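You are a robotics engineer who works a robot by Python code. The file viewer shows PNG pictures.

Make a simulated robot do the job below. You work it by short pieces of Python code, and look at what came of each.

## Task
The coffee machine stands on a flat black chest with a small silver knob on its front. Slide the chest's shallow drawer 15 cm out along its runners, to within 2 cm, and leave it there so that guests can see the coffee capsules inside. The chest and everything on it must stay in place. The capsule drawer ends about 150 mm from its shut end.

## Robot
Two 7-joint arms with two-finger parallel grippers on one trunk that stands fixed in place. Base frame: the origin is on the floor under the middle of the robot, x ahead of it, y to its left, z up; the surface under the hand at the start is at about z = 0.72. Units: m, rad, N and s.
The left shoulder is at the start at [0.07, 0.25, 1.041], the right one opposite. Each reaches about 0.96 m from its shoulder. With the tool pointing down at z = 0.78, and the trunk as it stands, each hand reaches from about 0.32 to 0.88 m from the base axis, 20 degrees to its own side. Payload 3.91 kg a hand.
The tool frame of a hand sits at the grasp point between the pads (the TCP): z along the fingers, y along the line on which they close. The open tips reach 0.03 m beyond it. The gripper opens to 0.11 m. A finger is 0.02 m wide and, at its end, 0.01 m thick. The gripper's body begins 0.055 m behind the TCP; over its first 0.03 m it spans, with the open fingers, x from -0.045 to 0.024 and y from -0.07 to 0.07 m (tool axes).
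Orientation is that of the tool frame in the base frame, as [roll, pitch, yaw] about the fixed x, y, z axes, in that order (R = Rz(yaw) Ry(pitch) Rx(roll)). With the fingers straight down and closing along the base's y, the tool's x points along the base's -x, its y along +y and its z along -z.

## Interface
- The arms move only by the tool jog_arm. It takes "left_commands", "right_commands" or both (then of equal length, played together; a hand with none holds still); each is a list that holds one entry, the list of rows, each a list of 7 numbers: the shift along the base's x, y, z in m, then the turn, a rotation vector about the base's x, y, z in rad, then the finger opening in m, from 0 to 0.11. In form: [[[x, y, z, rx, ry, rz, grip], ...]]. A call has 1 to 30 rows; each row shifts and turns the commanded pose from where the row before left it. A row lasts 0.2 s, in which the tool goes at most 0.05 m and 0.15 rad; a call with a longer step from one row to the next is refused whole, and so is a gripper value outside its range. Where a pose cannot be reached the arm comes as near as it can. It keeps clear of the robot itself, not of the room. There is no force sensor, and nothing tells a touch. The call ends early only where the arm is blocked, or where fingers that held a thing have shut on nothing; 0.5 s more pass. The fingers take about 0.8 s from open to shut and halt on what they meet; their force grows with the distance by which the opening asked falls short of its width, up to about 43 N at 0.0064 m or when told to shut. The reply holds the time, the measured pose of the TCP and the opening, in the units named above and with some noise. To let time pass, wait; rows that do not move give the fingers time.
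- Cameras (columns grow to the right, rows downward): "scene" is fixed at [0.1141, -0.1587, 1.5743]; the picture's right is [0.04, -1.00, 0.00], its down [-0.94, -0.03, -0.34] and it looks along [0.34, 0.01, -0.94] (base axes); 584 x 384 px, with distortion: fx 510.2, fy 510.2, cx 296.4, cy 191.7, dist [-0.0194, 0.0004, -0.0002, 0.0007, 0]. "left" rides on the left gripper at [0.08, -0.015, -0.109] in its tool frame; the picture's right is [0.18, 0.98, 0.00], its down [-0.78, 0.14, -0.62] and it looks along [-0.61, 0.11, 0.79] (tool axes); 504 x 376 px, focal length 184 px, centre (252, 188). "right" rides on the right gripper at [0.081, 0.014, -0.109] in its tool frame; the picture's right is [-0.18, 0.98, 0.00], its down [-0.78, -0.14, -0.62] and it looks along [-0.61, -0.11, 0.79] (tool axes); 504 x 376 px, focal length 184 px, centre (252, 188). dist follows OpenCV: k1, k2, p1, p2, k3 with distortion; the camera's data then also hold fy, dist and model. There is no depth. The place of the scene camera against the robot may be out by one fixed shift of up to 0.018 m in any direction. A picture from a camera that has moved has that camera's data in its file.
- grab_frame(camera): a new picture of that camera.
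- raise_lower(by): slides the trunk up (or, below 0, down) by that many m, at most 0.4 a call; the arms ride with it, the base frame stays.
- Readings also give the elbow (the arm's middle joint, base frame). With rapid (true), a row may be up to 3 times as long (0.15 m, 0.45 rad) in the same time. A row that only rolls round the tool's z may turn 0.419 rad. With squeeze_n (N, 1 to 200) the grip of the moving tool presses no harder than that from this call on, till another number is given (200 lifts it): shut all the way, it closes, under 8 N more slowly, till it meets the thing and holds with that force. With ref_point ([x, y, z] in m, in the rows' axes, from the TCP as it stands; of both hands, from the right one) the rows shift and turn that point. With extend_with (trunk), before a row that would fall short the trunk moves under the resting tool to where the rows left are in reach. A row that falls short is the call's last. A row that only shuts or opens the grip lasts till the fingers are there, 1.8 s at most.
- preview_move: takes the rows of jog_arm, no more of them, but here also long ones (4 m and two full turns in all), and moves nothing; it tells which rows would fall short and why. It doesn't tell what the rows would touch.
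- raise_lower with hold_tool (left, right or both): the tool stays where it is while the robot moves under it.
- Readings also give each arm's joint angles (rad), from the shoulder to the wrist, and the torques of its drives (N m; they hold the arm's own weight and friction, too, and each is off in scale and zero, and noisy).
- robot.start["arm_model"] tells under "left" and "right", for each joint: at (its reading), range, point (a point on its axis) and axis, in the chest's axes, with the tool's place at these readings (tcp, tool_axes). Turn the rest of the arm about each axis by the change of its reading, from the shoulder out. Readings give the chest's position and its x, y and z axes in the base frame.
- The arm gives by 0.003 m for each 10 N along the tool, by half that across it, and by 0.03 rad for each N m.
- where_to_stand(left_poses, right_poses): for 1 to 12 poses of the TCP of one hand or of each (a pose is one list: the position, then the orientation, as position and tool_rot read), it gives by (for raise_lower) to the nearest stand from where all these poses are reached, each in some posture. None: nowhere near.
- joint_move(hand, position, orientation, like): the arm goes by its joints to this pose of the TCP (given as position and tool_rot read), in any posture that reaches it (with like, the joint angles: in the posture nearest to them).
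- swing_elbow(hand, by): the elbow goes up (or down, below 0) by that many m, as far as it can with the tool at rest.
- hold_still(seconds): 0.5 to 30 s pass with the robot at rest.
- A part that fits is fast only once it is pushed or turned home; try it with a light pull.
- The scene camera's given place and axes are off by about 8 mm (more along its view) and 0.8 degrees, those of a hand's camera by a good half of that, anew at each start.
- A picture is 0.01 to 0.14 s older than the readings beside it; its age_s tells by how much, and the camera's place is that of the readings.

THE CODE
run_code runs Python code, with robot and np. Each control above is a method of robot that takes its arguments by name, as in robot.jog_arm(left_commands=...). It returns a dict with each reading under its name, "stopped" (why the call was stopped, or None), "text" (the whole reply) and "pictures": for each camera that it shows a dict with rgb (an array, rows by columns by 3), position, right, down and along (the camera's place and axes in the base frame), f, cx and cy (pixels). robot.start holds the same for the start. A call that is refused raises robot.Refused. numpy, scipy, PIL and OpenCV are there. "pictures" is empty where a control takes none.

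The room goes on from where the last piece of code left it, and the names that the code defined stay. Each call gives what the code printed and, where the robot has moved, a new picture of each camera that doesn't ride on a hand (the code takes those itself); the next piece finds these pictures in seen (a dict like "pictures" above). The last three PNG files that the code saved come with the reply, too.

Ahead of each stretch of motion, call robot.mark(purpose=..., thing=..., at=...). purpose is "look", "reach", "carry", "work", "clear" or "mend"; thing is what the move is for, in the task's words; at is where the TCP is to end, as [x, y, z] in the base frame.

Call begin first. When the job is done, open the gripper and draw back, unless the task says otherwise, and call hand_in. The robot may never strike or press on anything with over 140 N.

Request:
begin()

```text
The code runs in /workdir/runs/start0.
time: 0.0
left_position: [0.5655, 0.025, 0.9389]
left_tool_rot: [3.141, -0.002, -3.14]
left_opening: 0.1101
left_joint angles: [1.381, 0.283, -1.084, 1.667, 1.41, -2.012, 1.304]
left_joint torques: [25.59, -0.96, 9.35, 0.94, -0.04, 0.4, -0.03]
left_elbow: [0.4538, 0.3464, 0.9771]
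right_position: [0.427, -0.3197, 0.9168]
right_tool_rot: [3.141, -0.001, -3.141]
right_opening: 0.1099
right_joint angles: [1.014, 1.098, -0.693, 2.257, 1.607, -2.009, 1.056]
right_joint torques: [14.54, 7.97, 8.71, 1.45, 0.02, -0.21, 0.09]
right_elbow: [0.2449, -0.5991, 0.9522]
trunk travel left (down, up): [-0.476, 0.464]
chest position: [0.004, -0.0021, 1.0407]
chest axes: [[1.0, 0.0, -0.0037], [0.0, 1.0, 0.0012], [0.0037, -0.0012, 1.0]]
at 0 s; pictures: scene
```

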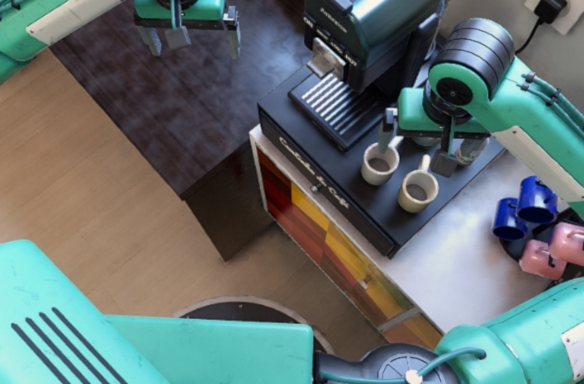

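```python
import numpy as np, cv2
from PIL import Image
print(robot.start.keys())
print(robot.start['text'])
print(robot.start['arm_model'])
P0={}
for c in ['scene','left','right']:
    r=robot.grab_frame(camera=c)
    p=r['pictures'][c]; P0[c]=p
    print(c,{k:v for k,v in p.items() if k!='rgb'})
    im=Image.fromarray(p['rgb']); im.resize((im.width*2,im.height*2),Image.LANCZOS).save(f'{c}0.png')
```

```text
dict_keys(['stopped', 'text', 'time', 'left_position', 'left_tool_rot', 'left_opening', 'left_joint angles', 'left_joint torques', 'left_elbow', 'right_position', 'right_tool_rot', 'right_opening', 'right_joint angles', 'right_joint torques', 'right_elbow', 'trunk travel left (down, up)', 'chest position', 'chest axes', 'pictures', 'arm_model'])
time: 0.0
left_position: [0.5655, 0.025, 0.9389]
left_tool_rot: [3.141, -0.002, -3.14]
left_opening: 0.1101
left_joint angles: [1.381, 0.283, -1.084, 1.667, 1.41, -2.012, 1.304]
left_joint torques: [25.59, -0.96, 9.35, 0.94, -0.04, 0.4, -0.03]
left_elbow: [0.4538, 0.3464, 0.9771]
right_position: [0.427, -0.3197, 0.9168]
right_tool_rot: [3.141, -0.001, -3.141]
right_opening: 0.1099
right_joint angles: [1.014, 1.098, -0.693, 2.257, 1.607, -2.009, 1.056]
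right_joint torques: [14.54, 7.97, 8.71, 1.45, 0.02, -0.21, 0.09]
right_elbow: [0.2449, -0.5991, 0.9522]
trunk travel left (down, up): [-0.476, 0.464]
chest position: [0.004, -0.0021, 1.0407]
chest axes: [[1.0, 0.0, -0.0037], [0.0, 1.0, 0.0012], [0.0037, -0.0012, 1.0]]
{'left': {'at': [1.37986, 0.28274, -1.08437, 1.66696, 1.41092, -2.01236, 1.30289], 'range': [[-1.15192, 2.96706], [-0.40143, 2.56563], [-2.56563, 2.56563], [0.03491, 2.51327], [-2.86234, 2.86234], [-2.00713, 2.00713], [-3.00197, 3.00197]], 'point': [[0.0661, 0.1757, 0.0004], [0.0661, 0.2513, 0.0003], [0.1793, 0.2847, -0.0212], [0.4501, 0.3458, -0.063], [0.4976, 0.2466, -0.0149], [0.5573, 0.0274, 0.0932], [0.5576, 0.0274, 0.0382]], 'axis': [[0.0, -1.0, 0.0012], [0.1861, 0.0012, 0.9825], [-0.9435, -0.2789, 0.179], [-0.0363, -0.45, -0.8923], [-0.2372, 0.8712, -0.4298], [-0.9642, -0.2652, -0.0054], [-0.0059, 0.0011, 1.0]], 'slides': [False, False, False, False, False, False, False], 'tcp': [0.5584, 0.0272, -0.0968], 'tool_axes': [[-1.0, -0.0005, -0.0059], [-0.0005, 1.0, -0.0011], [0.0059, -0.0011, -1.0]]}, 'right': {'at': [1.01334, 1.09799, -0.69237, 2.25636, 1.60797, -2.00957, 1.05592], 'range': [[-1.15192, 2.96706], [-0.40143, 2.56563], [-2.56563, 2.56563], [0.03491, 2.51327], [-2.86234, 2.86234], [-2.00713, 2.00713], [-3.00197, 3.00197]], 'point': [[0.0661, -0.1731, 0.0008], [0.0661, -0.2487, 0.0009], [0.1126, -0.3556, -0.0277], [0.2388, -0.5991, -0.0874], [0.3084, -0.5158, -0.0361], [0.4197, -0.3172, 0.0711], [0.4201, -0.3174, 0.0161]], 'axis': [[0.0, -1.0, 0.0012], [-0.5259, -0.001, -0.8505], [0.3873, -0.8906, -0.2384], [-0.2471, -0.3494, 0.9038], [0.4424, 0.7892, 0.4261], [0.8707, -0.4917, 0.0067], [0.0065, -0.0022, -1.0]], 'slides': [False, False, False, False, False, False, False], 'tcp': [0.421, -0.3177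, -0.1189], 'tool_axes': [[-1.0, -0.0008, -0.0065], [-0.0008, 1.0, -0.0022], [0.0065, -0.0022, -1.0]]}}
scene {'position': array([ 0.1141, -0.1587,  1.5743]), 'right': array([ 0.037 , -0.9993,  0.    ]), 'down': array([-0.9382, -0.0347, -0.3444]), 'along': array([ 0.3442,  0.0127, -0.9388]), 'f': 510.2, 'cx': 296.4, 'cy': 191.7, 'fy': 510.2, 'dist': array([-0.0194,  0.0004, -0.0002,  0.0007,  0.    ]), 'model': 'radial', 'age_s': 0.055}
left {'position': array([0.4852, 0.0127, 1.049 ]), 'right': array([-0.1798,  0.9837,  0.001 ]), 'down': array([0.7774, 0.1414, 0.6129]), 'along': array([ 0.6028,  0.1109, -0.7902]), 'f': 183.8, 'cx': 252.0, 'cy': 188.0, 'age_s': 0.04}
right {'position': array([ 0.3468, -0.3052,  1.0254]), 'right': array([ 1.787e-01,  9.839e-01, -6.000e-04]), 'down': array([ 0.7757, -0.1405,  0.6153]), 'along': array([ 0.6054, -0.1104, -0.7883]), 'f': 183.8, 'cx': 252.0, 'cy': 188.0, 'age_s': 0.033}
at 0 s; pictures: scene0.png, left0.png, right0.png
```

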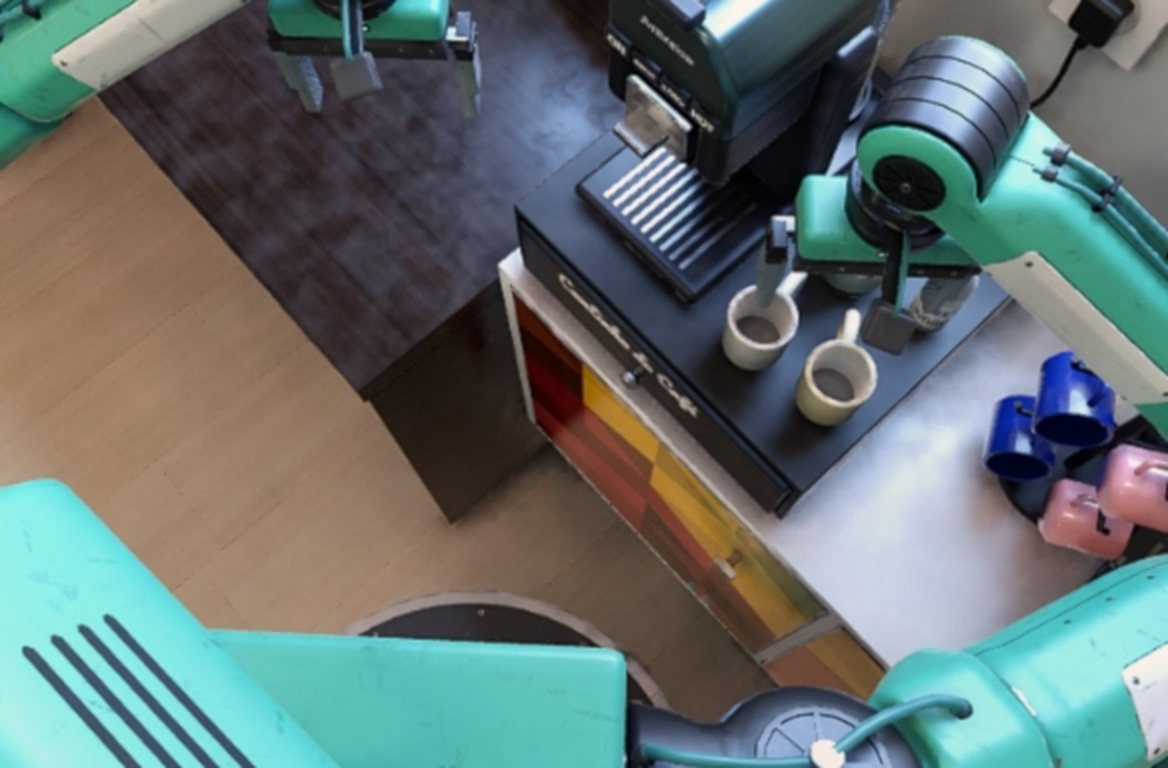

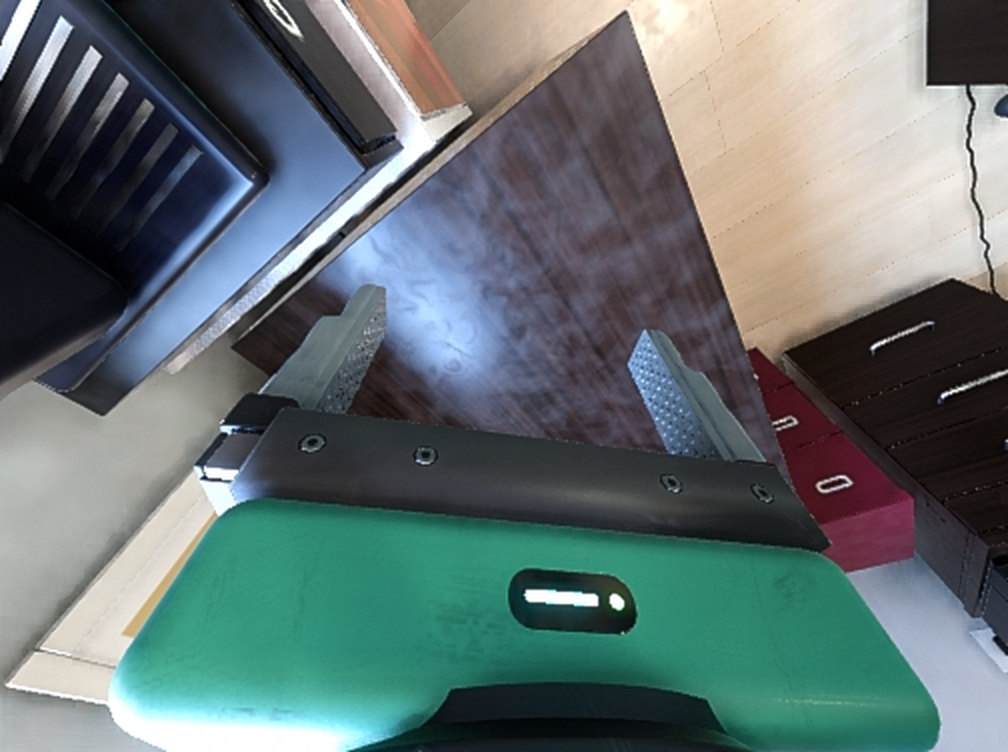

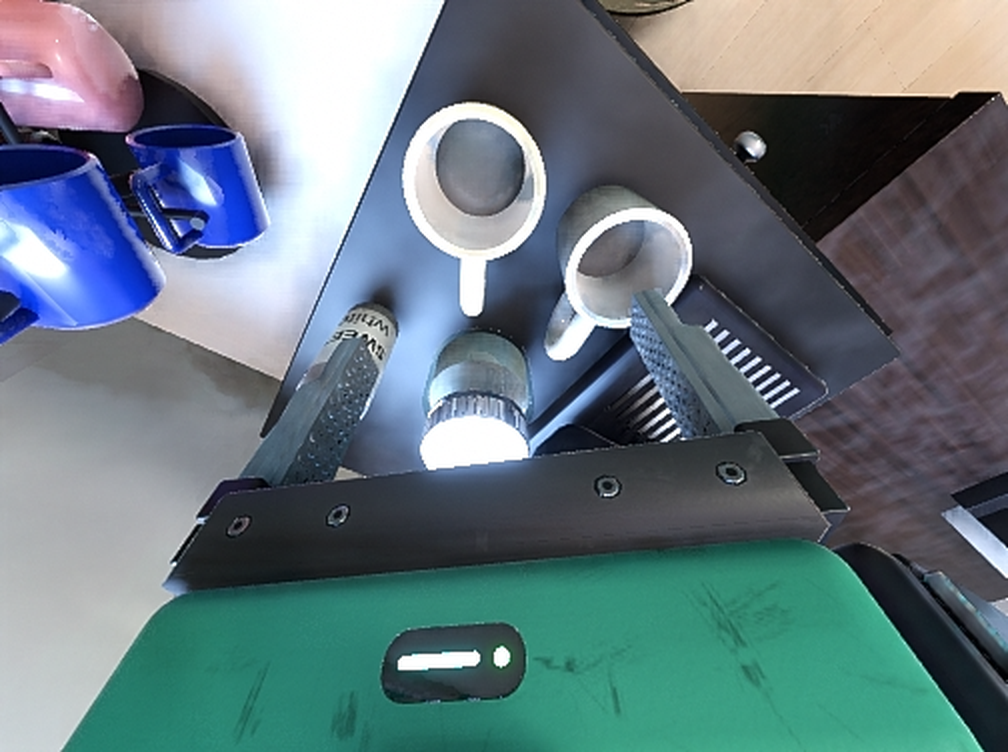

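```python
def crop(p,x0,y0,x1,y1,s,name,gamma=1.0):
    a=p['rgb'][y0:y1,x0:x1].astype(float)/255
    a=(a**gamma*255).astype(np.uint8)
    a=cv2.resize(a,None,fx=s,fy=s,interpolation=cv2.INTER_CUBIC)
    st=10 if s>=6 else 20
    for x in range((x0+st-1)//st*st,x1,st):
        X=int((x-x0+.5)*s); cv2.line(a,(X,0),(X,8),(255,255,0),1); cv2.putText(a,str(x),(X-12,20),0,0.35,(255,255,0),1)
    for y in range((y0+st-1)//st*st,y1,st):
        Y=int((y-y0+.5)*s); cv2.line(a,(0,Y),(8,Y),(255,255,0),1); cv2.putText(a,str(y),(10,Y+4),0,0.35,(255,255,0),1)
    Image.fromarray(a).save(name)
crop(P0['scene'],240,85,420,275,6,'a.png',0.7)
crop(P0['right'],280,0,470,210,5,'b.png',0.7)
crop(P0['left'],100,0,260,130,6,'c.png',0.7)
```

```text
at 0 s; pictures: a.png, b.png, c.png
```

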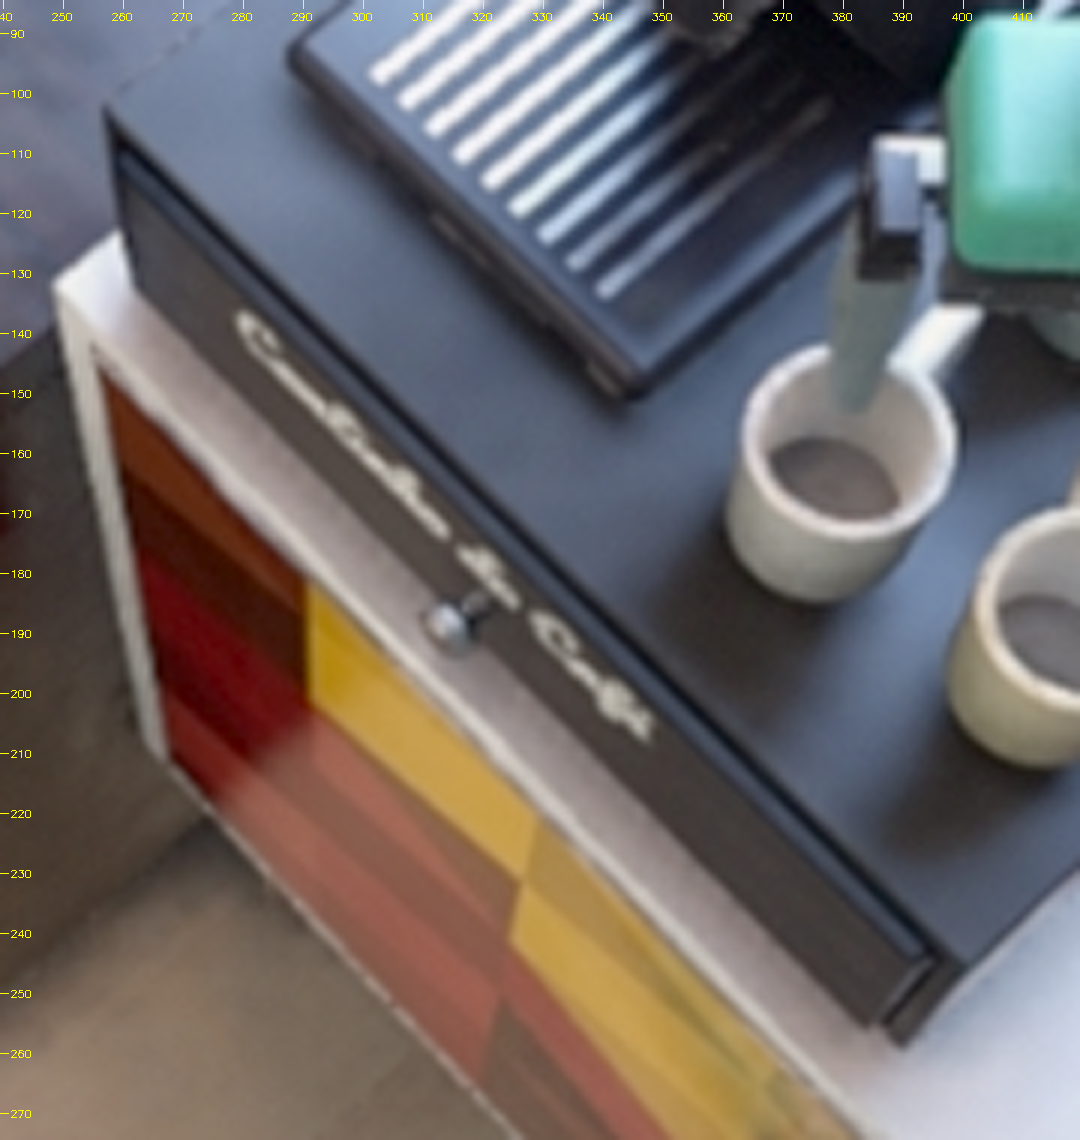

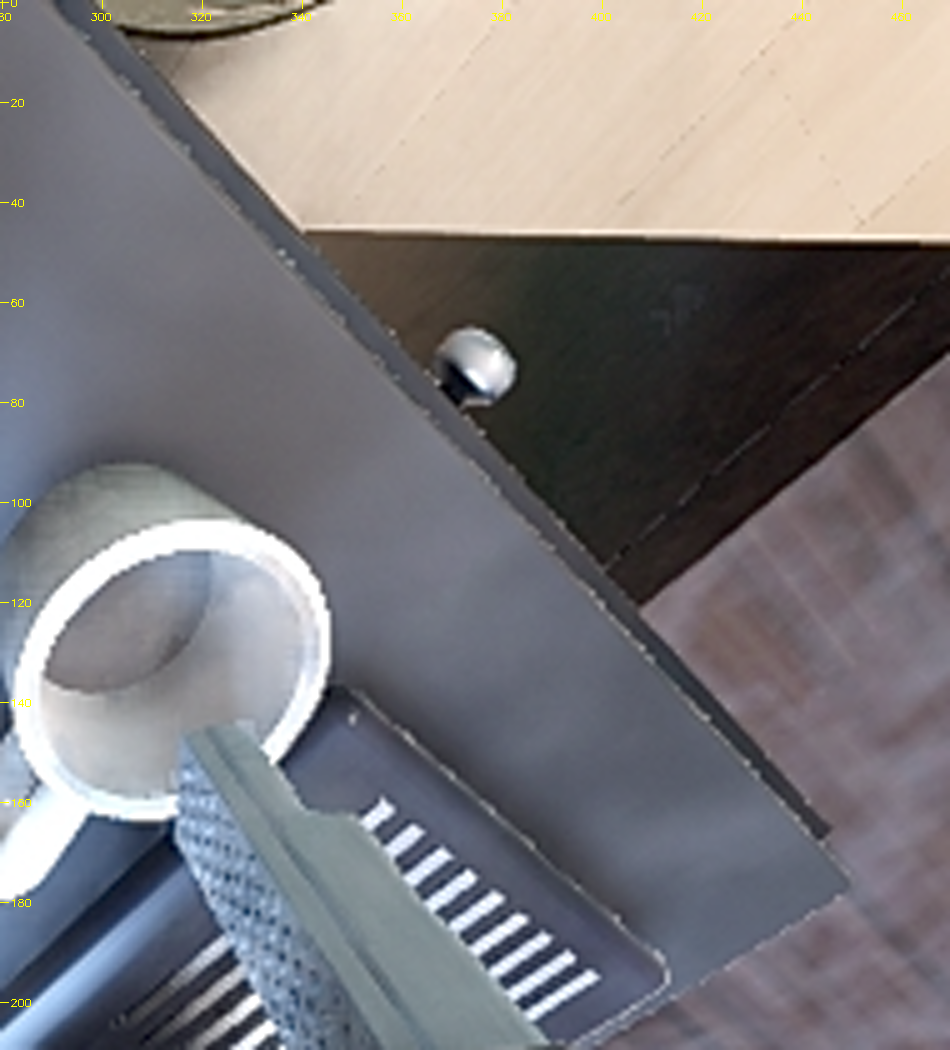

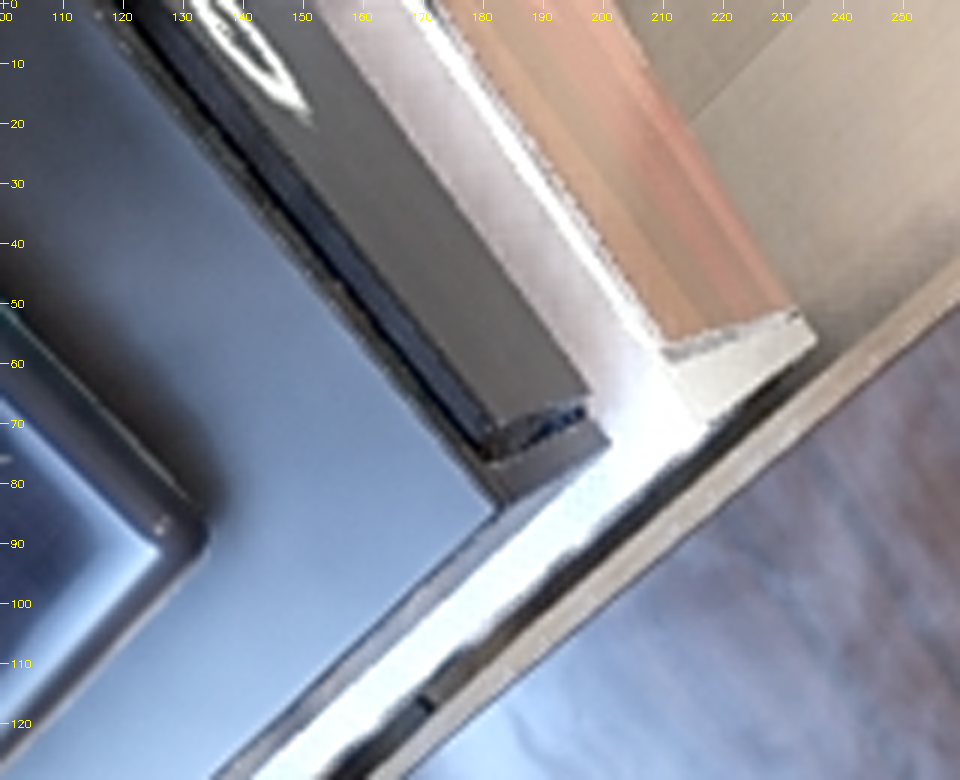

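```python
np.set_printoptions(precision=4,suppress=True)
def ray(p,u,v):
    if 'dist' in p:
        K=np.array([[p['f'],0,p['cx']],[0,p['fy'],p['cy']],[0,0,1]])
        x,y=cv2.undistortPoints(np.array([[[u,v]]],float),K,np.array(p['dist']))[0,0]
    else: x,y=(u-p['cx'])/p['f'],(v-p['cy'])/p['f']
    d=p['along']+x*p['right']+y*p['down']; return np.array(p['position']),d/np.linalg.norm(d)
def proj(p,X):
    d=np.array(X)-p['position']; x,y=d@p['right']/(d@p['along']),d@p['down']/(d@p['along'])
    if 'dist' in p:
        k1,k2,p1,p2,k3=p['dist']; r2=x*x+y*y; s=1+k1*r2+k2*r2*r2
        x,y=x*s+2*p1*x*y+p2*(r2+2*x*x),y*s+p1*(r2+2*y*y)+2*p2*x*y
    return np.array([p['cx']+p['f']*x,p['cy']+p['f']*y])
def tri(*obs):
    A=np.zeros((3,3));b=np.zeros(3);R=[ray(*o) for o in obs]
    for o,d in R:
        M=np.eye(3)-np.outer(d,d);A+=M;b+=M@o
    X=np.linalg.solve(A,b)
    return X,[round(float(np.linalg.norm(np.cross(X-o,d))),4) for o,d in R]
def onz(p,u,v,z):
    o,d=ray(p,u,v);return o+d*(z-o[2])/d[2]
S,L,Rr=P0['scene'],P0['left'],P0['right']
print('knob',tri((S,315,188.8),(Rr,375,72.7)))
print('corner top LR',tri((L,182.7,84.3),(Rr,449.7,176)))
print('corner top SL',tri((S,257,102),(L,182.7,84.3)))
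print('corner top SR',tri((S,257,102),(Rr,449.7,176)))
print('corner top all',tri((S,257,102),(L,182.7,84.3),(Rr,449.7,176)))
print('drawer top corner',tri((L,182.7,71),(Rr,445.7,165.7)))
print('cabinet corner',tri((S,248.7,131.5),(L,217.5,70.3)))
print('table corner',tri((S,181,196),(L,313.5,5.5)))
for z in (0.76,0.77,0.78,0.79,0.80):
    a=onz(S,257,102,z);b=onz(S,400.5,245,z);c=onz(S,505,150,z)
    a2=onz(Rr,449.7,176,z);b2=onz(Rr,296,5,z);
    a3=onz(L,182.7,84.3,z); b3=onz(L,115,4,z)
    e=onz(Rr,222,0,z);f=onz(Rr,131,217,z)
    an=lambda v:round(np.degrees(np.arctan2(v[1],v[0])),2)
    print(z,a,b,np.linalg.norm(a-b),an(a-b),an(b-c),'R',a2,an(a2-b2),an(e-f),'L',a3,an(a3-b3))
```

```text
knob (array([ 0.3985, -0.1797,  0.7987]), [0.0059, 0.0059])
corner top LR (array([ 0.5358, -0.0593,  0.8125]), [0.0025, 0.0025])
corner top SL (array([ 0.5434, -0.0677,  0.8107]), [0.0125, 0.0125])
corner top SR (array([ 0.535 , -0.0753,  0.8282]), [0.0084, 0.0084])
corner top all (array([ 0.539 , -0.0659,  0.8168]), [0.0147, 0.0105, 0.0044])
drawer top corner (array([ 0.5243, -0.0616,  0.8028]), [0.0027, 0.0027])
cabinet corner (array([ 0.5309, -0.0437,  0.7273]), [0.0139, 0.0139])
table corner (array([0.4258, 0.0802, 0.6791]), [0.0116, 0.0116])
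0.76 [ 0.5837 -0.0696  0.76  ] [ 0.326  -0.3215  0.76  ] 0.3603505733302572 44.35 133.24 R [0.5859 0.0012 0.76  ] 44.29 134.91 L [ 0.5442 -0.0737  0.76  ] 46.35
0.77 [ 0.5779 -0.0707  0.77  ] [ 0.3234 -0.3195  0.77  ] 0.35592529304866244 44.35 133.24 R [ 0.5769 -0.0104  0.77  ] 44.29 134.91 L [ 0.5422 -0.0707  0.77  ] 46.35
0.78 [ 0.5721 -0.0718  0.78  ] [ 0.3208 -0.3175  0.78  ] 0.3515000127670677 44.35 133.24 R [ 0.5679 -0.0219  0.78  ] 44.29 134.91 L [ 0.5401 -0.0677  0.78  ] 46.35
0.79 [ 0.5664 -0.0729  0.79  ] [ 0.3182 -0.3155  0.79  ] 0.3470747324854731 44.35 133.24 R [ 0.5589 -0.0335  0.79  ] 44.29 134.91 L [ 0.5381 -0.0647  0.79  ] 46.35
0.8 [ 0.5606 -0.074   0.8   ] [ 0.3156 -0.3135  0.8   ] 0.3426494522038784 44.35 133.24 R [ 0.5499 -0.045   0.8   ] 44.29 134.91 L [ 0.536  -0.0618  0.8   ] 46.35
at 0 s; pictures: none, as the robot has not moved
```

```python
from scipy.spatial.transform import Rotation as Rot
from scipy.optimize import least_squares
C=np.array([0.5358,-0.0593,0.8125])
S2=dict(S); sh=C-onz(S,257,102,C[2]); S2['position']=S['position']+sh; print('shift',sh)
K0,e=tri((S2,315,188.8),(Rr,375,72.7)); print('knob',K0,e)
print('cab corner',tri((S2,248.7,131.5),(L,217.5,70.3)),'table',tri((S2,181,196),(L,313.5,5.5)))
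cup1=tri((S2,380.5,158),(Rr,314,133.5)); cup2=tri((S2,420.5,187),(Rr,237.5,90)); print(cup1,cup2)
th=np.radians(44.6); t=np.array([np.cos(th),np.sin(th),0]); n=np.array([-np.sin(th),np.cos(th),0]); Z=np.array([0,0,1.])
loc=lambda X:np.array([(X-C)@t,(X-C)@n,X[2]])
print('knob loc',loc(K0),'cup',loc(cup1[0]),loc(cup2[0]),'other corner',loc(onz(S2,400.5,245,C[2])))
for z in (0.73,0.74,0.75): print(z,'bottom',loc(onz(S2,390,259,z)),loc(onz(L,201.3,73,z)),'cab',loc(onz(S2,248.7,131.5,z)),loc(onz(S2,383,272,z)),loc(onz(L,217.5,70.3,z)))
def toolR(tilt,n=n):
    a=np.radians(tilt); z=-n*np.sin(a)-Z*np.cos(a); x=n*np.cos(a)-Z*np.sin(a); return Rot.from_matrix(np.c_[x,np.cross(z,x),z])
p0=np.array(robot.start['left_position']); R0=Rot.from_euler('xyz',robot.start['left_tool_rot'])
for tilt in (25,35,45,60,75):
    R=toolR(tilt); zt=R.as_matrix()[:,2]
    g=K0-0.018*zt; pre=g-0.07*zt
    rows=[[*(pre-p0),*(R*R0.inv()).as_rotvec(),0.05],[*(g-pre),0,0,0,0.05],[*(0.15*n),0,0,0,0.05],[*(-0.05*zt),0,0,0,0.05]]
    print('--',tilt); 
    print(robot.preview_move(left_commands=[[list(map(float,r)) for r in rows]])['text'])
    e=list(R.as_euler('xyz'))
    print(robot.where_to_stand(left_poses=[[float(v) for v in [*q,*e]] for q in (pre,g,g+0.15*n,g+0.15*n-0.05*zt)])['text'])
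```

```text
shift [-0.0176  0.0161  0.    ]
knob [ 0.4002 -0.163   0.763 ] [0.0002, 0.0002]
cab corner (array([ 0.5255, -0.0354,  0.7177]), [0.0025, 0.0025]) table (array([0.4196, 0.0958, 0.6465]), [0.0031, 0.0031])
(array([ 0.4206, -0.2599,  0.8576]), [0.0014, 0.0014]) (array([ 0.3752, -0.3216,  0.8517]), [0.0014, 0.0014])
knob loc [-0.1694  0.0213  0.763 ] cup [-0.2229 -0.0619  0.8576] [-0.2985 -0.074   0.8517] other corner [-0.3371  0.0015  0.8125]
0.73 bottom [-0.3382  0.0052  0.73  ] [-0.0009  0.007   0.73  ] cab [0.0037 0.0249 0.73  ] [-0.3456  0.0297  0.73  ] [0.0101 0.029  0.73  ]
0.74 bottom [-0.3386  0.0081  0.74  ] [-0.0004  0.0095  0.74  ] cab [-0.0007  0.0276  0.74  ] [-0.3459  0.0323  0.74  ] [0.0102 0.0308 0.74  ]
0.75 bottom [-0.3389  0.011   0.75  ] [0.0001 0.012  0.75  ] cab [-0.0052  0.0302  0.75  ] [-0.3462  0.0349  0.75  ] [0.0103 0.0326 0.75  ]
-- 25
left hand would fall short: row 4 (row 4: joint 4 at its end (1 is at the shoulder); short by 0.007 m and 0.0 rad; the last pose is in reach with the trunk moved by 0.1 m; with extend_with the robot looks for a place from which the rows are in reach)
by: 0.1
-- 35
left hand would fall short: row 4 (row 4: joint 4 at its end (1 is at the shoulder); short by 0.047 m and 0.0 rad; the last pose is in reach with the trunk moved by 0.15 m; with extend_with the robot looks for a place from which the rows are in reach)
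by: 0.1
-- 45
left hand would fall short: row 3, 4 (row 3: joint 4 at its end (1 is at the shoulder); short by 0.014 m and 0.0 rad; the last pose is in reach with the trunk moved by 0.15 m; with extend_with the robot looks for a place from which the rows are in reach)
by: 0.2
-- 60
left hand would fall short: row 3, 4 (row 3: the arm would meet the robot's body; short by 0.035 m and 0.0 rad; the last pose is in reach with the trunk moved by 0.1 m; with extend_with the robot looks for a place from which the rows are in reach)
by: 0.1
-- 75
left hand would fall short: row 3, 4 (row 3: the arm would meet the robot's body; short by 0.047 m and 0.0 rad; the last pose is in reach with the trunk moved by 0.05 m; with extend_with the robot looks for a place from which the rows are in reach)
by: 0.1
at 0 s; pictures: scene
```

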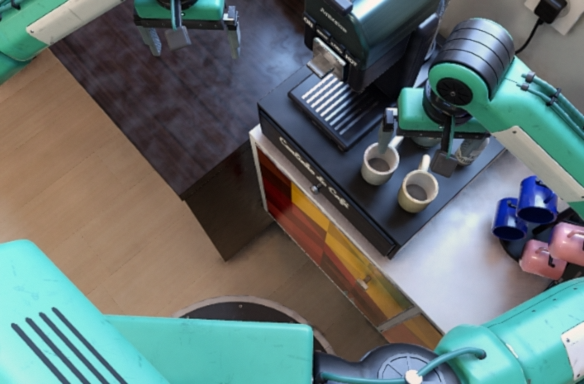

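```python
# machine head front, for some guessed heights
for z in (0.92,0.96,1.0,1.04):
    print(z,'spout',loc(onz(S2,307,65,z)),'head L',loc(onz(S2,304,22,z)),'head R',loc(onz(S2,360,66,z)),'lever',loc(onz(S2,345,13,z)))
print('tray',loc(onz(S2,288,94,0.83)),loc(onz(S2,346,150,0.83)))
print('start',loc(p0))
TILT=25
Rg=toolR(TILT); zt=Rg.as_matrix()[:,2]
g=K0-0.018*zt; pre=g-0.05*zt+0.012*n
def mj(s): s=np.clip(s,0,1); return s*s*(3-2*s)
def rows_from(Ps,Rs,gs):
    return [[float(v) for v in [*(Ps[i+1]-Ps[i]),*(Rs[i+1]*Rs[i].inv()).as_rotvec(),gs[i+1]]] for i in range(len(Ps)-1)]
N=13
ss=mj(np.linspace(0,1,N+1)); ctrl=(p0+pre)/2+0.05*n+0.02*Z
Ps=[(1-s)**2*p0+2*s*(1-s)*ctrl+s*s*pre for s in ss]
rv=(Rg*R0.inv()).as_rotvec()
Rs=[Rot.from_rotvec(rv*mj(i/(N-2)))*R0 for i in range(N+1)]
gs=[0.11+(0.045-0.11)*min(1,i/(N-3)) for i in range(N+1)]
rows=rows_from(Ps,Rs,gs)
box=np.array([[x,y,z] for x in(-0.05,0.03) for y in(-0.08,0.08) for z in(-0.055,-0.13)])
for P,R,r in zip(Ps[1:],Rs[1:],rows):
    q=np.array([loc(P+R.apply(b)) for b in box]); print(loc(P),q[q[:,1].argmin()],round(np.linalg.norm(r[:3]),3),round(np.linalg.norm(r[3:6]),3))
print(robot.preview_move(left_commands=[rows+[[*map(float,g-pre),0,0,0,0.045],[*map(float,0.16*n),0,0,0,0.045]]])['text'])
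```

```text
0.92 spout [-0.0553 -0.0619  0.92  ] head L [ 0.0056 -0.1121  0.92  ] head R [-0.1103 -0.1195  0.92  ] lever [-0.0252 -0.1713  0.92  ]
0.96 spout [-0.0746 -0.0429  0.96  ] head L [-0.0174 -0.09    0.96  ] head R [-0.1263 -0.097   0.96  ] lever [-0.0464 -0.1456  0.96  ]
1.0 spout [-0.0939 -0.0239  1.    ] head L [-0.0404 -0.0679  1.    ] head R [-0.1422 -0.0744  1.    ] lever [-0.0675 -0.1199  1.    ]
1.04 spout [-0.1132 -0.0049  1.04  ] head L [-0.0635 -0.0458  1.04  ] head R [-0.1582 -0.0519  1.04  ] lever [-0.0887 -0.0942  1.04  ]
tray [-0.032  -0.0425  0.83  ] [-0.1711 -0.042   0.83  ]
start [0.0803 0.0392 0.9389]
[0.0761 0.0412 0.9376] [ 0.0539 -0.0501  0.9933] 0.005 0.021
[0.0644 0.0466 0.934 ] [ 0.037  -0.0419  0.9918] 0.013 0.058
[0.0466 0.054  0.9281] [ 0.0118 -0.0299  0.9888] 0.02 0.086
[0.024  0.0618 0.9201] [-0.0195 -0.0154  0.9839] 0.025 0.106
[-0.0021  0.0688  0.9101] [-0.0546  0.0001  0.9768] 0.029 0.119
[-0.0302  0.074   0.8982] [-0.091   0.0151  0.9672] 0.031 0.123
[-0.0589  0.0766  0.8851] [-0.1269  0.0282  0.9555] 0.032 0.119
[-0.087   0.0766  0.8712] [-0.1604  0.0382  0.9423] 0.031 0.106
[-0.113   0.0744  0.8575] [-0.1902  0.0444  0.9287] 0.03 0.086
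[-0.1356  0.0707  0.8448] [-0.2149  0.0465  0.9159] 0.026 0.058
[-0.1535  0.0666  0.8343] [-0.2335  0.0445  0.9053] 0.021 0.021
[-0.1652  0.0634  0.8273] [-0.2452  0.0413  0.8982] 0.014 0.0
[-0.1694  0.0621  0.8247] [-0.2494  0.04    0.8957] 0.005 0.0
every row is in reach
at 0 s; pictures: scene
```

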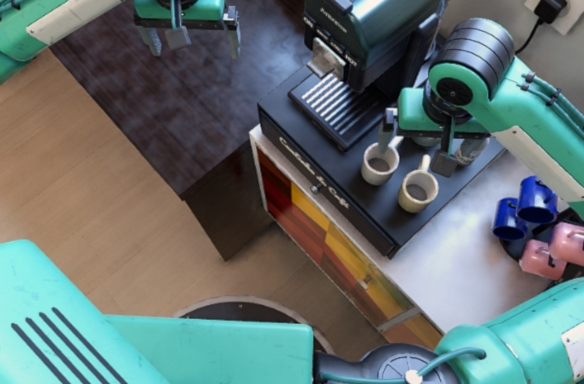

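```python
robot.mark(purpose="reach",thing="small silver knob of the chest's drawer",at=[float(v) for v in g])
r1=robot.jog_arm(left_commands=[rows]); print(r1['text'])
def snap():
    return {c:robot.grab_frame(camera=c)['pictures'][c] for c in ['scene','left','right']}
def save(p,name,s=2):
    im=Image.fromarray(p['rgb']); im.resize((im.width*s,im.height*s),Image.LANCZOS).save(name)
P1=snap(); save(P1['left'],'l1.png'); save(P1['right'],'r1.png')
print(proj(P1['left'],K0),proj(P1['left'],C))
```

```text
time: 3.9
left_position: [0.3703, -0.1322, 0.8263]
left_tool_rot: [-3.14, 0.438, 2.345]
left_opening: 0.0444
left_joint angles: [1.361, 0.082, -1.546, 2.14, 0.981, -1.543, 1.23]
left_joint torques: [20.48, -2.45, 9.67, 0.7, -0.36, 0.54, -0.09]
left_elbow: [0.4613, 0.2646, 0.9598]
right_position: [0.427, -0.3197, 0.9167]
right_tool_rot: [3.14, -0.001, -3.141]
right_opening: 0.1099
right_joint angles: [1.011, 1.096, -0.693, 2.255, 1.606, -2.009, 1.056]
right_joint torques: [14.48, 8.55, 8.66, 1.23, 0.01, -0.2, 0.07]
right_elbow: [0.2427, -0.5976, 0.9513]
left joints allow a turn about the tool's z of: [4.712, -2.269]
trunk travel left (down, up): [-0.476, 0.464]
chest position: [0.0025, -0.0016, 1.0423]
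chest axes: [[1.0, 0.0, -0.0033], [0.0, 1.0, 0.0016], [0.0033, -0.0016, 1.0]]
[250.0223 153.1467] [384.6631 220.3234]
at 4 s; pictures: scene, l1.png, r1.png
```

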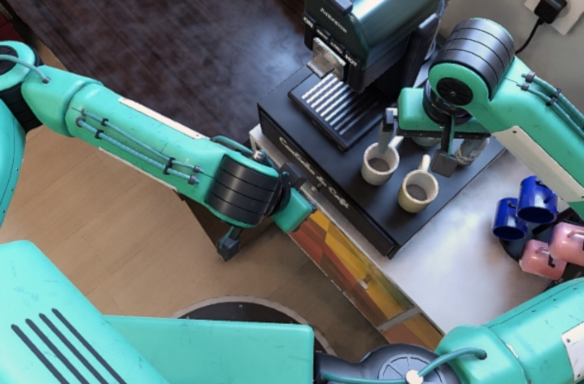

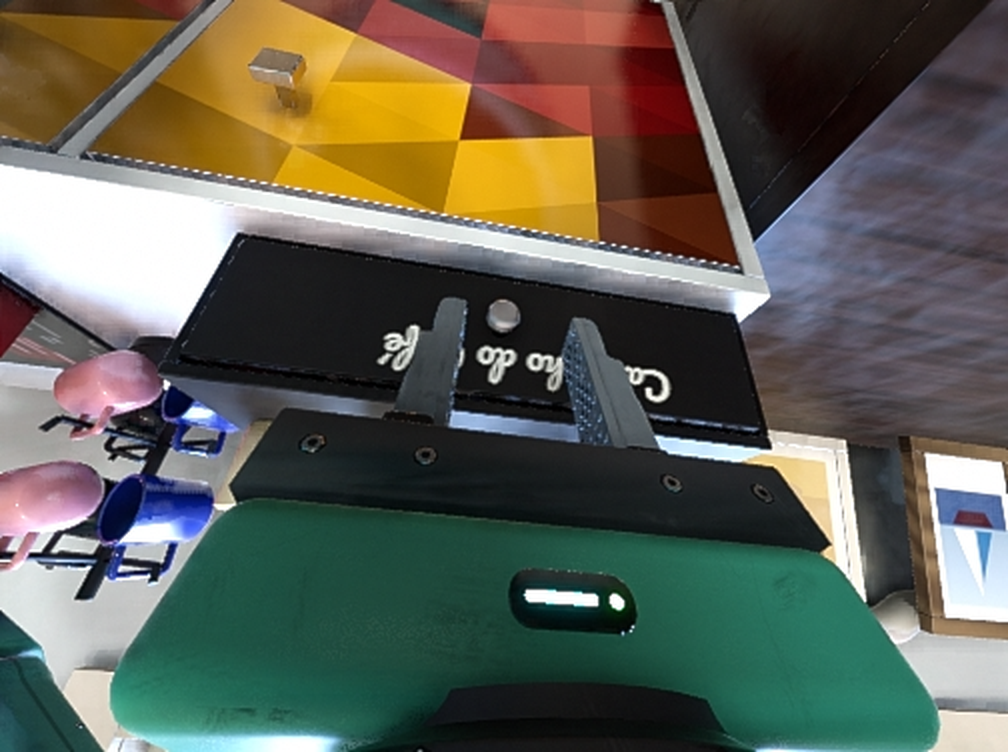

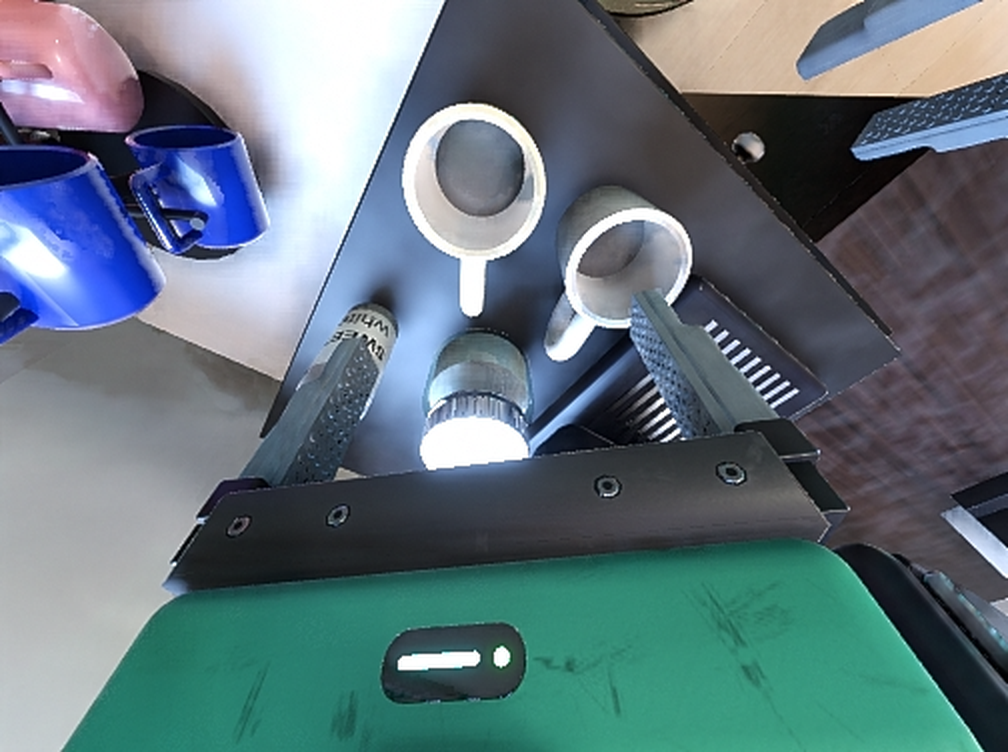

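```python
L1,R1=P1['left'],P1['right']
crop(L1,70,100,240,210,6,'a.png',0.5)
crop(L1,210,120,400,240,6,'b.png',0.5)
crop(R1,350,0,504,110,7,'c.png',0.7)
print(tri((L1,251.5,157.5),(R1,374.3,73.3)))
print(tri((L1,385.5,224),(R1,449.7,176),(L,182.7,84.3)))
```

```text
(array([ 0.4016, -0.1639,  0.7662]), [0.0021, 0.0021])
(array([ 0.5353, -0.0595,  0.8151]), [0.0019, 0.0027, 0.003])
at 4 s; pictures: a.png, b.png, c.png
```

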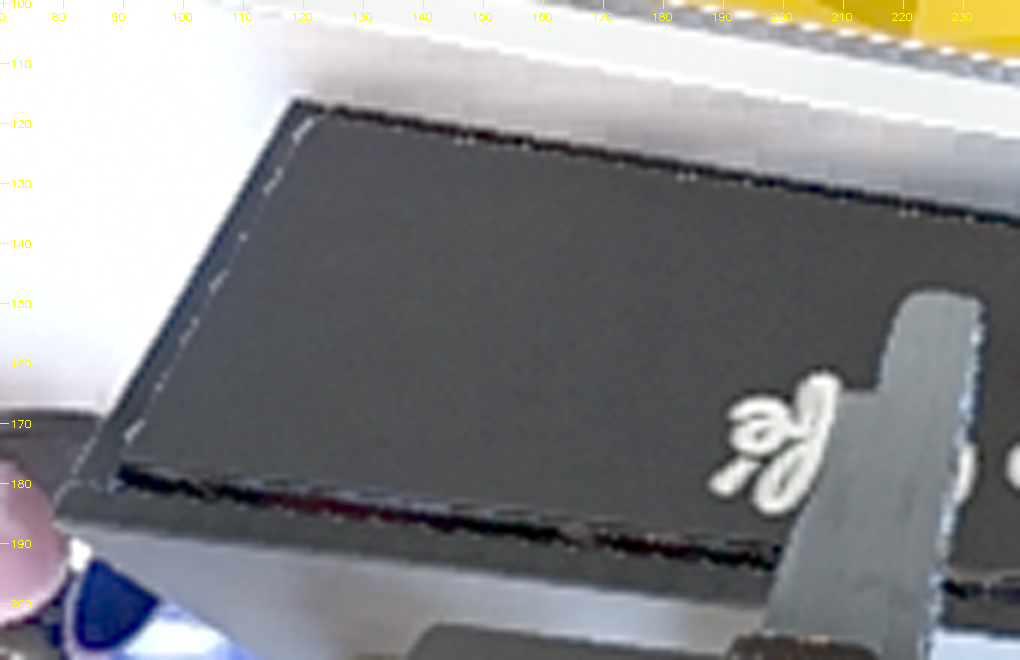

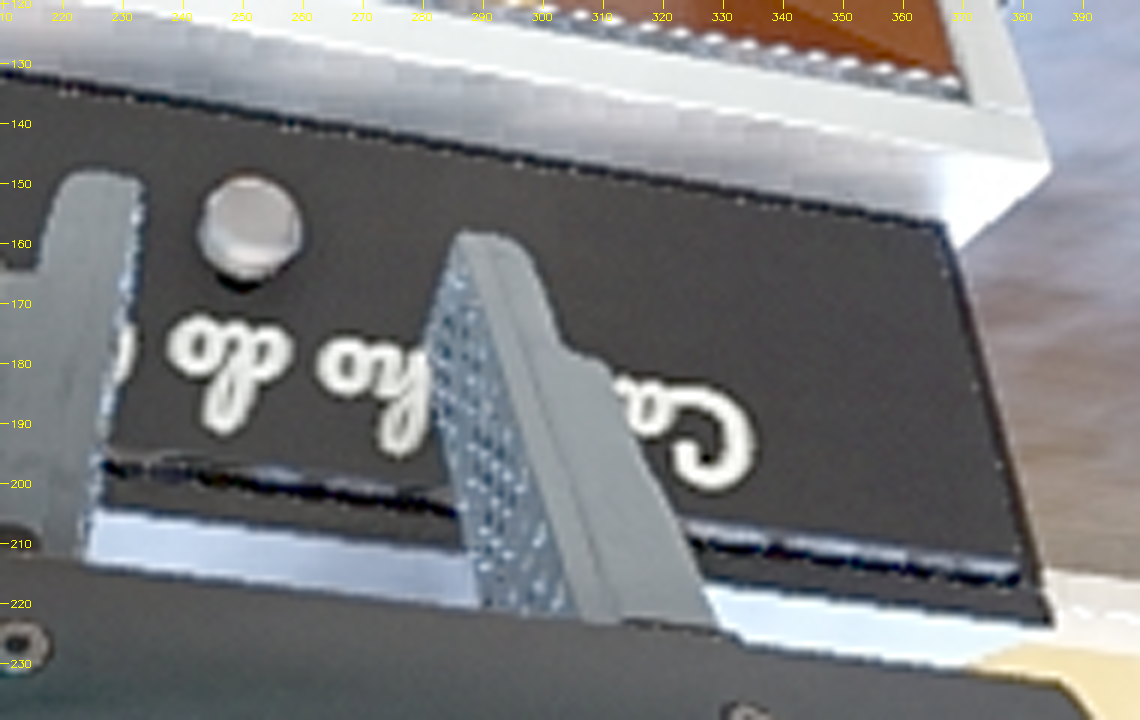

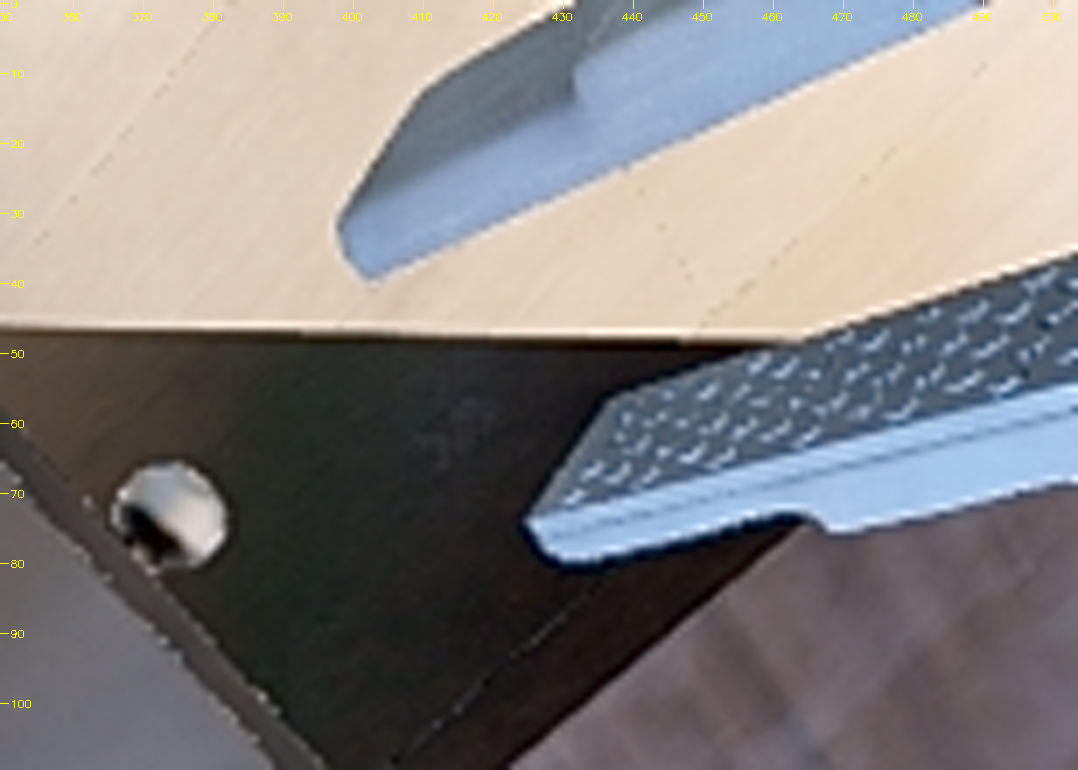

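```python
from scipy.ndimage import map_coordinates, gaussian_filter1d
def edge(p,a,b,m=14,w=2.5):
    im=p['rgb'].astype(float).mean(2); a=np.array(a,float);b=np.array(b,float); d=(b-a)/np.linalg.norm(b-a); nn=np.array([-d[1],d[0]])
    out=[];o=np.arange(-w-1,w+1.01,0.1)
    for s in np.linspace(0.05,0.95,m):
        c=a+(b-a)*s
        pr=np.mean([map_coordinates(im,[(c[1]+k*d[1]+o*nn[1]),(c[0]+k*d[0]+o*nn[0])],order=1,mode='nearest') for k in range(-3,4)],0)
        gr=np.abs(gaussian_filter1d(pr,5,order=1)); gr[np.abs(o)>w]=0
        out.append(c+o[gr.argmax()]*nn)
    out=np.array(out); s=(out-a)@d; e=(out-a)@nn; co=np.polyfit(s,e,1)
    print('edge rms',round(np.std(e-np.polyval(co,s)),2),np.polyval(co,[s[0],s[-1]]))
    return [a+d*q+nn*np.polyval(co,q) for q in (s[0],s[-1])]
E=[('R','front',edge(Rr,(294,3),(448,174))),('R','right',edge(Rr,(221.5,2),(142,187))),
   ('S','right',edge(S,(402,244),(503,152))),('S','front',edge(S,(260,104),(393,237))),
   ('L','front',edge(L,(115,5),(181,83))),('L','left',edge(L,(181,85.5),(90,171))),
   ('L1','cab',edge(L1,(5,82),(380,146),w=3)),('L1','bot',edge(L1,(120,116),(366,156.3)))]
pL1=np.array(r1['left_position']); RL1=Rot.from_euler('xyz',r1['left_tool_rot'])
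def adj(p,v):
    q=dict(p); M=np.c_[p['right'],p['down'],p['along']]; q['position']=p['position']+M@v[:3]; M=M@Rot.from_rotvec(v[3:]).as_matrix()
    q['right'],q['down'],q['along']=M.T; return q
def model(x):
    cams={'S':adj(S,x[0:6]),'L':adj(L,x[6:12]),'L1':adj(L1,x[6:12]),'R':adj(Rr,x[12:18]),'R1':adj(R1,x[12:18])}
    Cc=x[18:21];th=x[21];tt=np.array([np.cos(th),np.sin(th),0]);nn=np.array([-np.sin(th),np.cos(th),0])
    return cams,(lambda a,b,c:Cc+a*tt+b*nn+c*Z),tt,nn
def res(x):
    cams,W_,tt,nn=model(x); W,H,D,kn,kz,fw,fz,fy=x[22:30]; r=[]
    def pt(X,obs,s=0.8):
        for c,u,v in obs: r.extend((proj(cams[c],X)-[u,v])/s)
    pt(W_(0,0,0),[('S',257,102),('L',182.7,84.3),('R',449.7,176),('L1',385.3,223.8)])
    pt(W_(-W,0,0),[('S',400.5,245),('L1',78,186)])
    pt(W_(0,0,-H),[('L',201.3,73),('L1',367.7,156.5)])
    pt(W_(-W,0,-H),[('S',390,259),('L1',118.5,115.8)])
    pt(W_(-W,-D,0),[('R',131,217.5)])
    pt(W_(-W/2,kn,kz),[('S',315,188.8),('R',375,72.7),('R1',374,73),('L1',251.3,157.5)])
    pt(x[30:33],[('S',248.7,131.5),('L',217.5,70.3),('L1',384.7,147)])
    F=lambda a,b:pL1+RL1.apply([a*fw,b*fy,fz])
    pt(F(1,1),[('L1',285.5,158.3),('R1',436,56.7)],1.2);pt(F(-1,1),[('L1',280.3,176),('R1',424.5,74)],1.2)
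    pt(F(1,-1),[('L1',233.7,149.3)],1.2);pt(F(-1,-1),[('R1',403,39.7)],1.2)
    for c,k,pp in E:
        if k=='cab': continue
        A,B={'front':(W_(0,0,0),W_(-0.1,0,0)),'right':(W_(-W,0,0),W_(-W,-0.1,0)),'left':(W_(0,0,0),W_(0,-0.1,0)),'bot':(W_(0,0,-H),W_(-0.1,0,-H))}[k]
        a,b=proj(cams[c],A),proj(cams[c],B); d=(b-a)/np.linalg.norm(b-a)
        for q in pp: r.append(((q-a)[0]*d[1]-(q-a)[1]*d[0])/0.5)
    r.extend(x[0:3]/0.012);r.extend(x[3:6]/0.01)
    for o in(6,12): r.extend(x[o:o+3]/0.003);r.extend(x[o+3:o+6]/0.006)
    r.extend([(fw-0.01)/0.002,(fz-0.03)/0.001,(fy-0.0222)/0.001])
    return np.array(r)
x0=np.r_[np.zeros(18),C,th,0.337,0.095,0.3,0.022,-0.048,0.01,0.03,0.0222,0.5255,-0.0354,0.718]
so=least_squares(res,x0,loss='soft_l1',x_scale=0.01); X=so.x; sd=np.sqrt(np.diag(np.linalg.inv(so.jac.T@so.jac)))
print(np.round(so.fun,1)); print(X[:18].reshape(3,6)); print('C',X[18:21],'yaw',np.degrees(X[21]),np.degrees(sd[21]),'W,H,D,kn,kz..',X[22:],sd[22:])
cams,W_,tt,nn=model(X); K1=W_(-X[22]/2,X[25],X[26]); print('knob',K1,'in tool',RL1.inv().apply(K1-pL1))
loc2=lambda P:np.array([(P-X[18:21])@tt,(P-X[18:21])@nn,P[2]])
print('dia',17/183.8*((K1-L1['position'])@L1['along']))
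print('drawer top corner',loc2(tri((cams['L'],182.7,71),(cams['R'],445.7,165.7),(cams['L1'],379.5,211.7))[0]))
cab=[onz(cams['L1'],*q,X[32]) for q in E[6][2]]; print('cab edge',[loc2(c) for c in cab])
```

```text
edge rms 0.27 [ 1.4743 -1.2171]
edge rms 0.06 [0.3486 0.1657]
edge rms 0.56 [ 1.8543 -2.8114]
edge rms 0.09 [1.12   0.8943]
edge rms 0.39 [-1.6429  0.0143]
edge rms 0.1 [0.08   0.0629]
edge rms 0.3 [0.3086 1.32  ]
edge rms 0.04 [-0.0914 -0.1943]
[-0.6  0.1 -0.7 -0.1  1.8  0.2  0.1  0.1  0.7  1.   0.2 -0.8 -0.   0.5
 -0.1 -0.1  0.1  0.  -0.3 -0.3 -1.  -0.3 -0.8  0.4 -1.  -0.2  0.  -0.4
 -0.4  0.7  0.   0.5 -1.6  0.3  0.6 -0.2  0.2  0.1  0.4 -0.3 -0.3 -0.1
  0.2 -0.6  0.2  0.6 -0.9  0.5  0.2 -0.9  0.  -1.9 -2.7  0.5 -0.2 -0.8
  0.1  0.4  0.1 -0.2  0.1 -0.2 -0.7  0.1 -0.9 -1.5 -0.5 -0.6 -1.8  0.5
 -1.2 -0.3 -0.2  0.5  0.3 -0.   0.1 -0.2  1.  -0.1 -0.3  0.2  0.6]
[[-0.0084  0.0015 -0.0105 -0.0154 -0.0046 -0.0056]
 [-0.0053  0.0014 -0.0036 -0.0016 -0.0011  0.0028]
 [ 0.0008 -0.0001  0.0002 -0.0012  0.0061 -0.0006]]
C [ 0.5327 -0.0626  0.8203] yaw 44.99442838126593 0.19416326821050683 W,H,D,kn,kz.. [ 0.3367  0.0988  0.3315  0.0219 -0.049   0.0094  0.0302  0.0228  0.5252
 -0.0407  0.719 ] [0.001  0.0009 0.0048 0.0007 0.0013 0.0005 0.0009 0.0005 0.0015 0.0012
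 0.002 ]
knob [ 0.3982 -0.1662  0.7713] in tool [-0.0163 -0.0037  0.0684]
dia 0.018533410660729756
drawer top corner [-0.0092  0.0059  0.8086]
cab edge [array([-0.4273,  0.02  ,  0.719 ]), array([-0.023 ,  0.0184,  0.719 ])]
at 4 s; pictures: none, as the robot has not moved
```

```python
Rg2=toolR(TILT,nn); g=K1-Rg2.apply([-0.0015,0,0.019])
# shifts are taken from the measured pose
N=6; ss=mj(np.linspace(0,1,N+1)); ctrl=g-0.025*Rg2.apply([0,0,1])
Ps=[(1-s)**2*pL1+2*s*(1-s)*ctrl+s*s*g for s in ss]
rv=(Rg2*RL1.inv()).as_rotvec(); Rs=[Rot.from_rotvec(rv*s)*RL1 for s in ss]
rows=rows_from(Ps,Rs,[0.045]*(N+1))
robot.mark(purpose="reach",thing="small silver knob of the chest's drawer",at=[float(v) for v in g])
r2=robot.jog_arm(left_commands=[rows]); print(g); print(r2['text'])
P2=snap(); crop(P2['left'],190,110,340,230,7,'a.png',0.6); crop(P2['right'],320,0,470,120,7,'b.png',0.7)
L2,R2=adj(P2['left'],X[6:12]),adj(P2['right'],X[12:18])
print(proj(L2,K1),proj(R2,K1))
```

```text
[ 0.3915 -0.1596  0.7879]
time: 5.3
left_position: [0.3909, -0.1593, 0.7861]
left_tool_rot: [3.141, 0.434, 2.362]
left_opening: 0.0444
left_joint angles: [1.311, 0.038, -1.6, 2.014, 0.913, -1.484, 1.192]
left_joint torques: [21.09, -3.18, 9.89, 2.11, -0.45, 0.58, -0.03]
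left_elbow: [0.459, 0.2448, 0.9396]
right_position: [0.427, -0.3198, 0.9167]
right_tool_rot: [3.14, -0.001, -3.139]
right_opening: 0.1099
right_joint angles: [1.012, 1.096, -0.693, 2.255, 1.607, -2.011, 1.056]
right_joint torques: [14.49, 8.33, 9.29, 1.69, 0.03, -0.15, 0.09]
right_elbow: [0.2427, -0.5976, 0.9513]
left joints allow a turn about the tool's z of: [4.712, -2.443]
trunk travel left (down, up): [-0.476, 0.464]
chest position: [0.0026, -0.0018, 1.0423]
chest axes: [[1.0, 0.0, -0.0034], [0.0, 1.0, 0.0018], [0.0034, -0.0018, 1.0]]
[259.2582 171.4789] [374.1462  72.693 ]
at 5 s; pictures: scene, a.png, b.png
```

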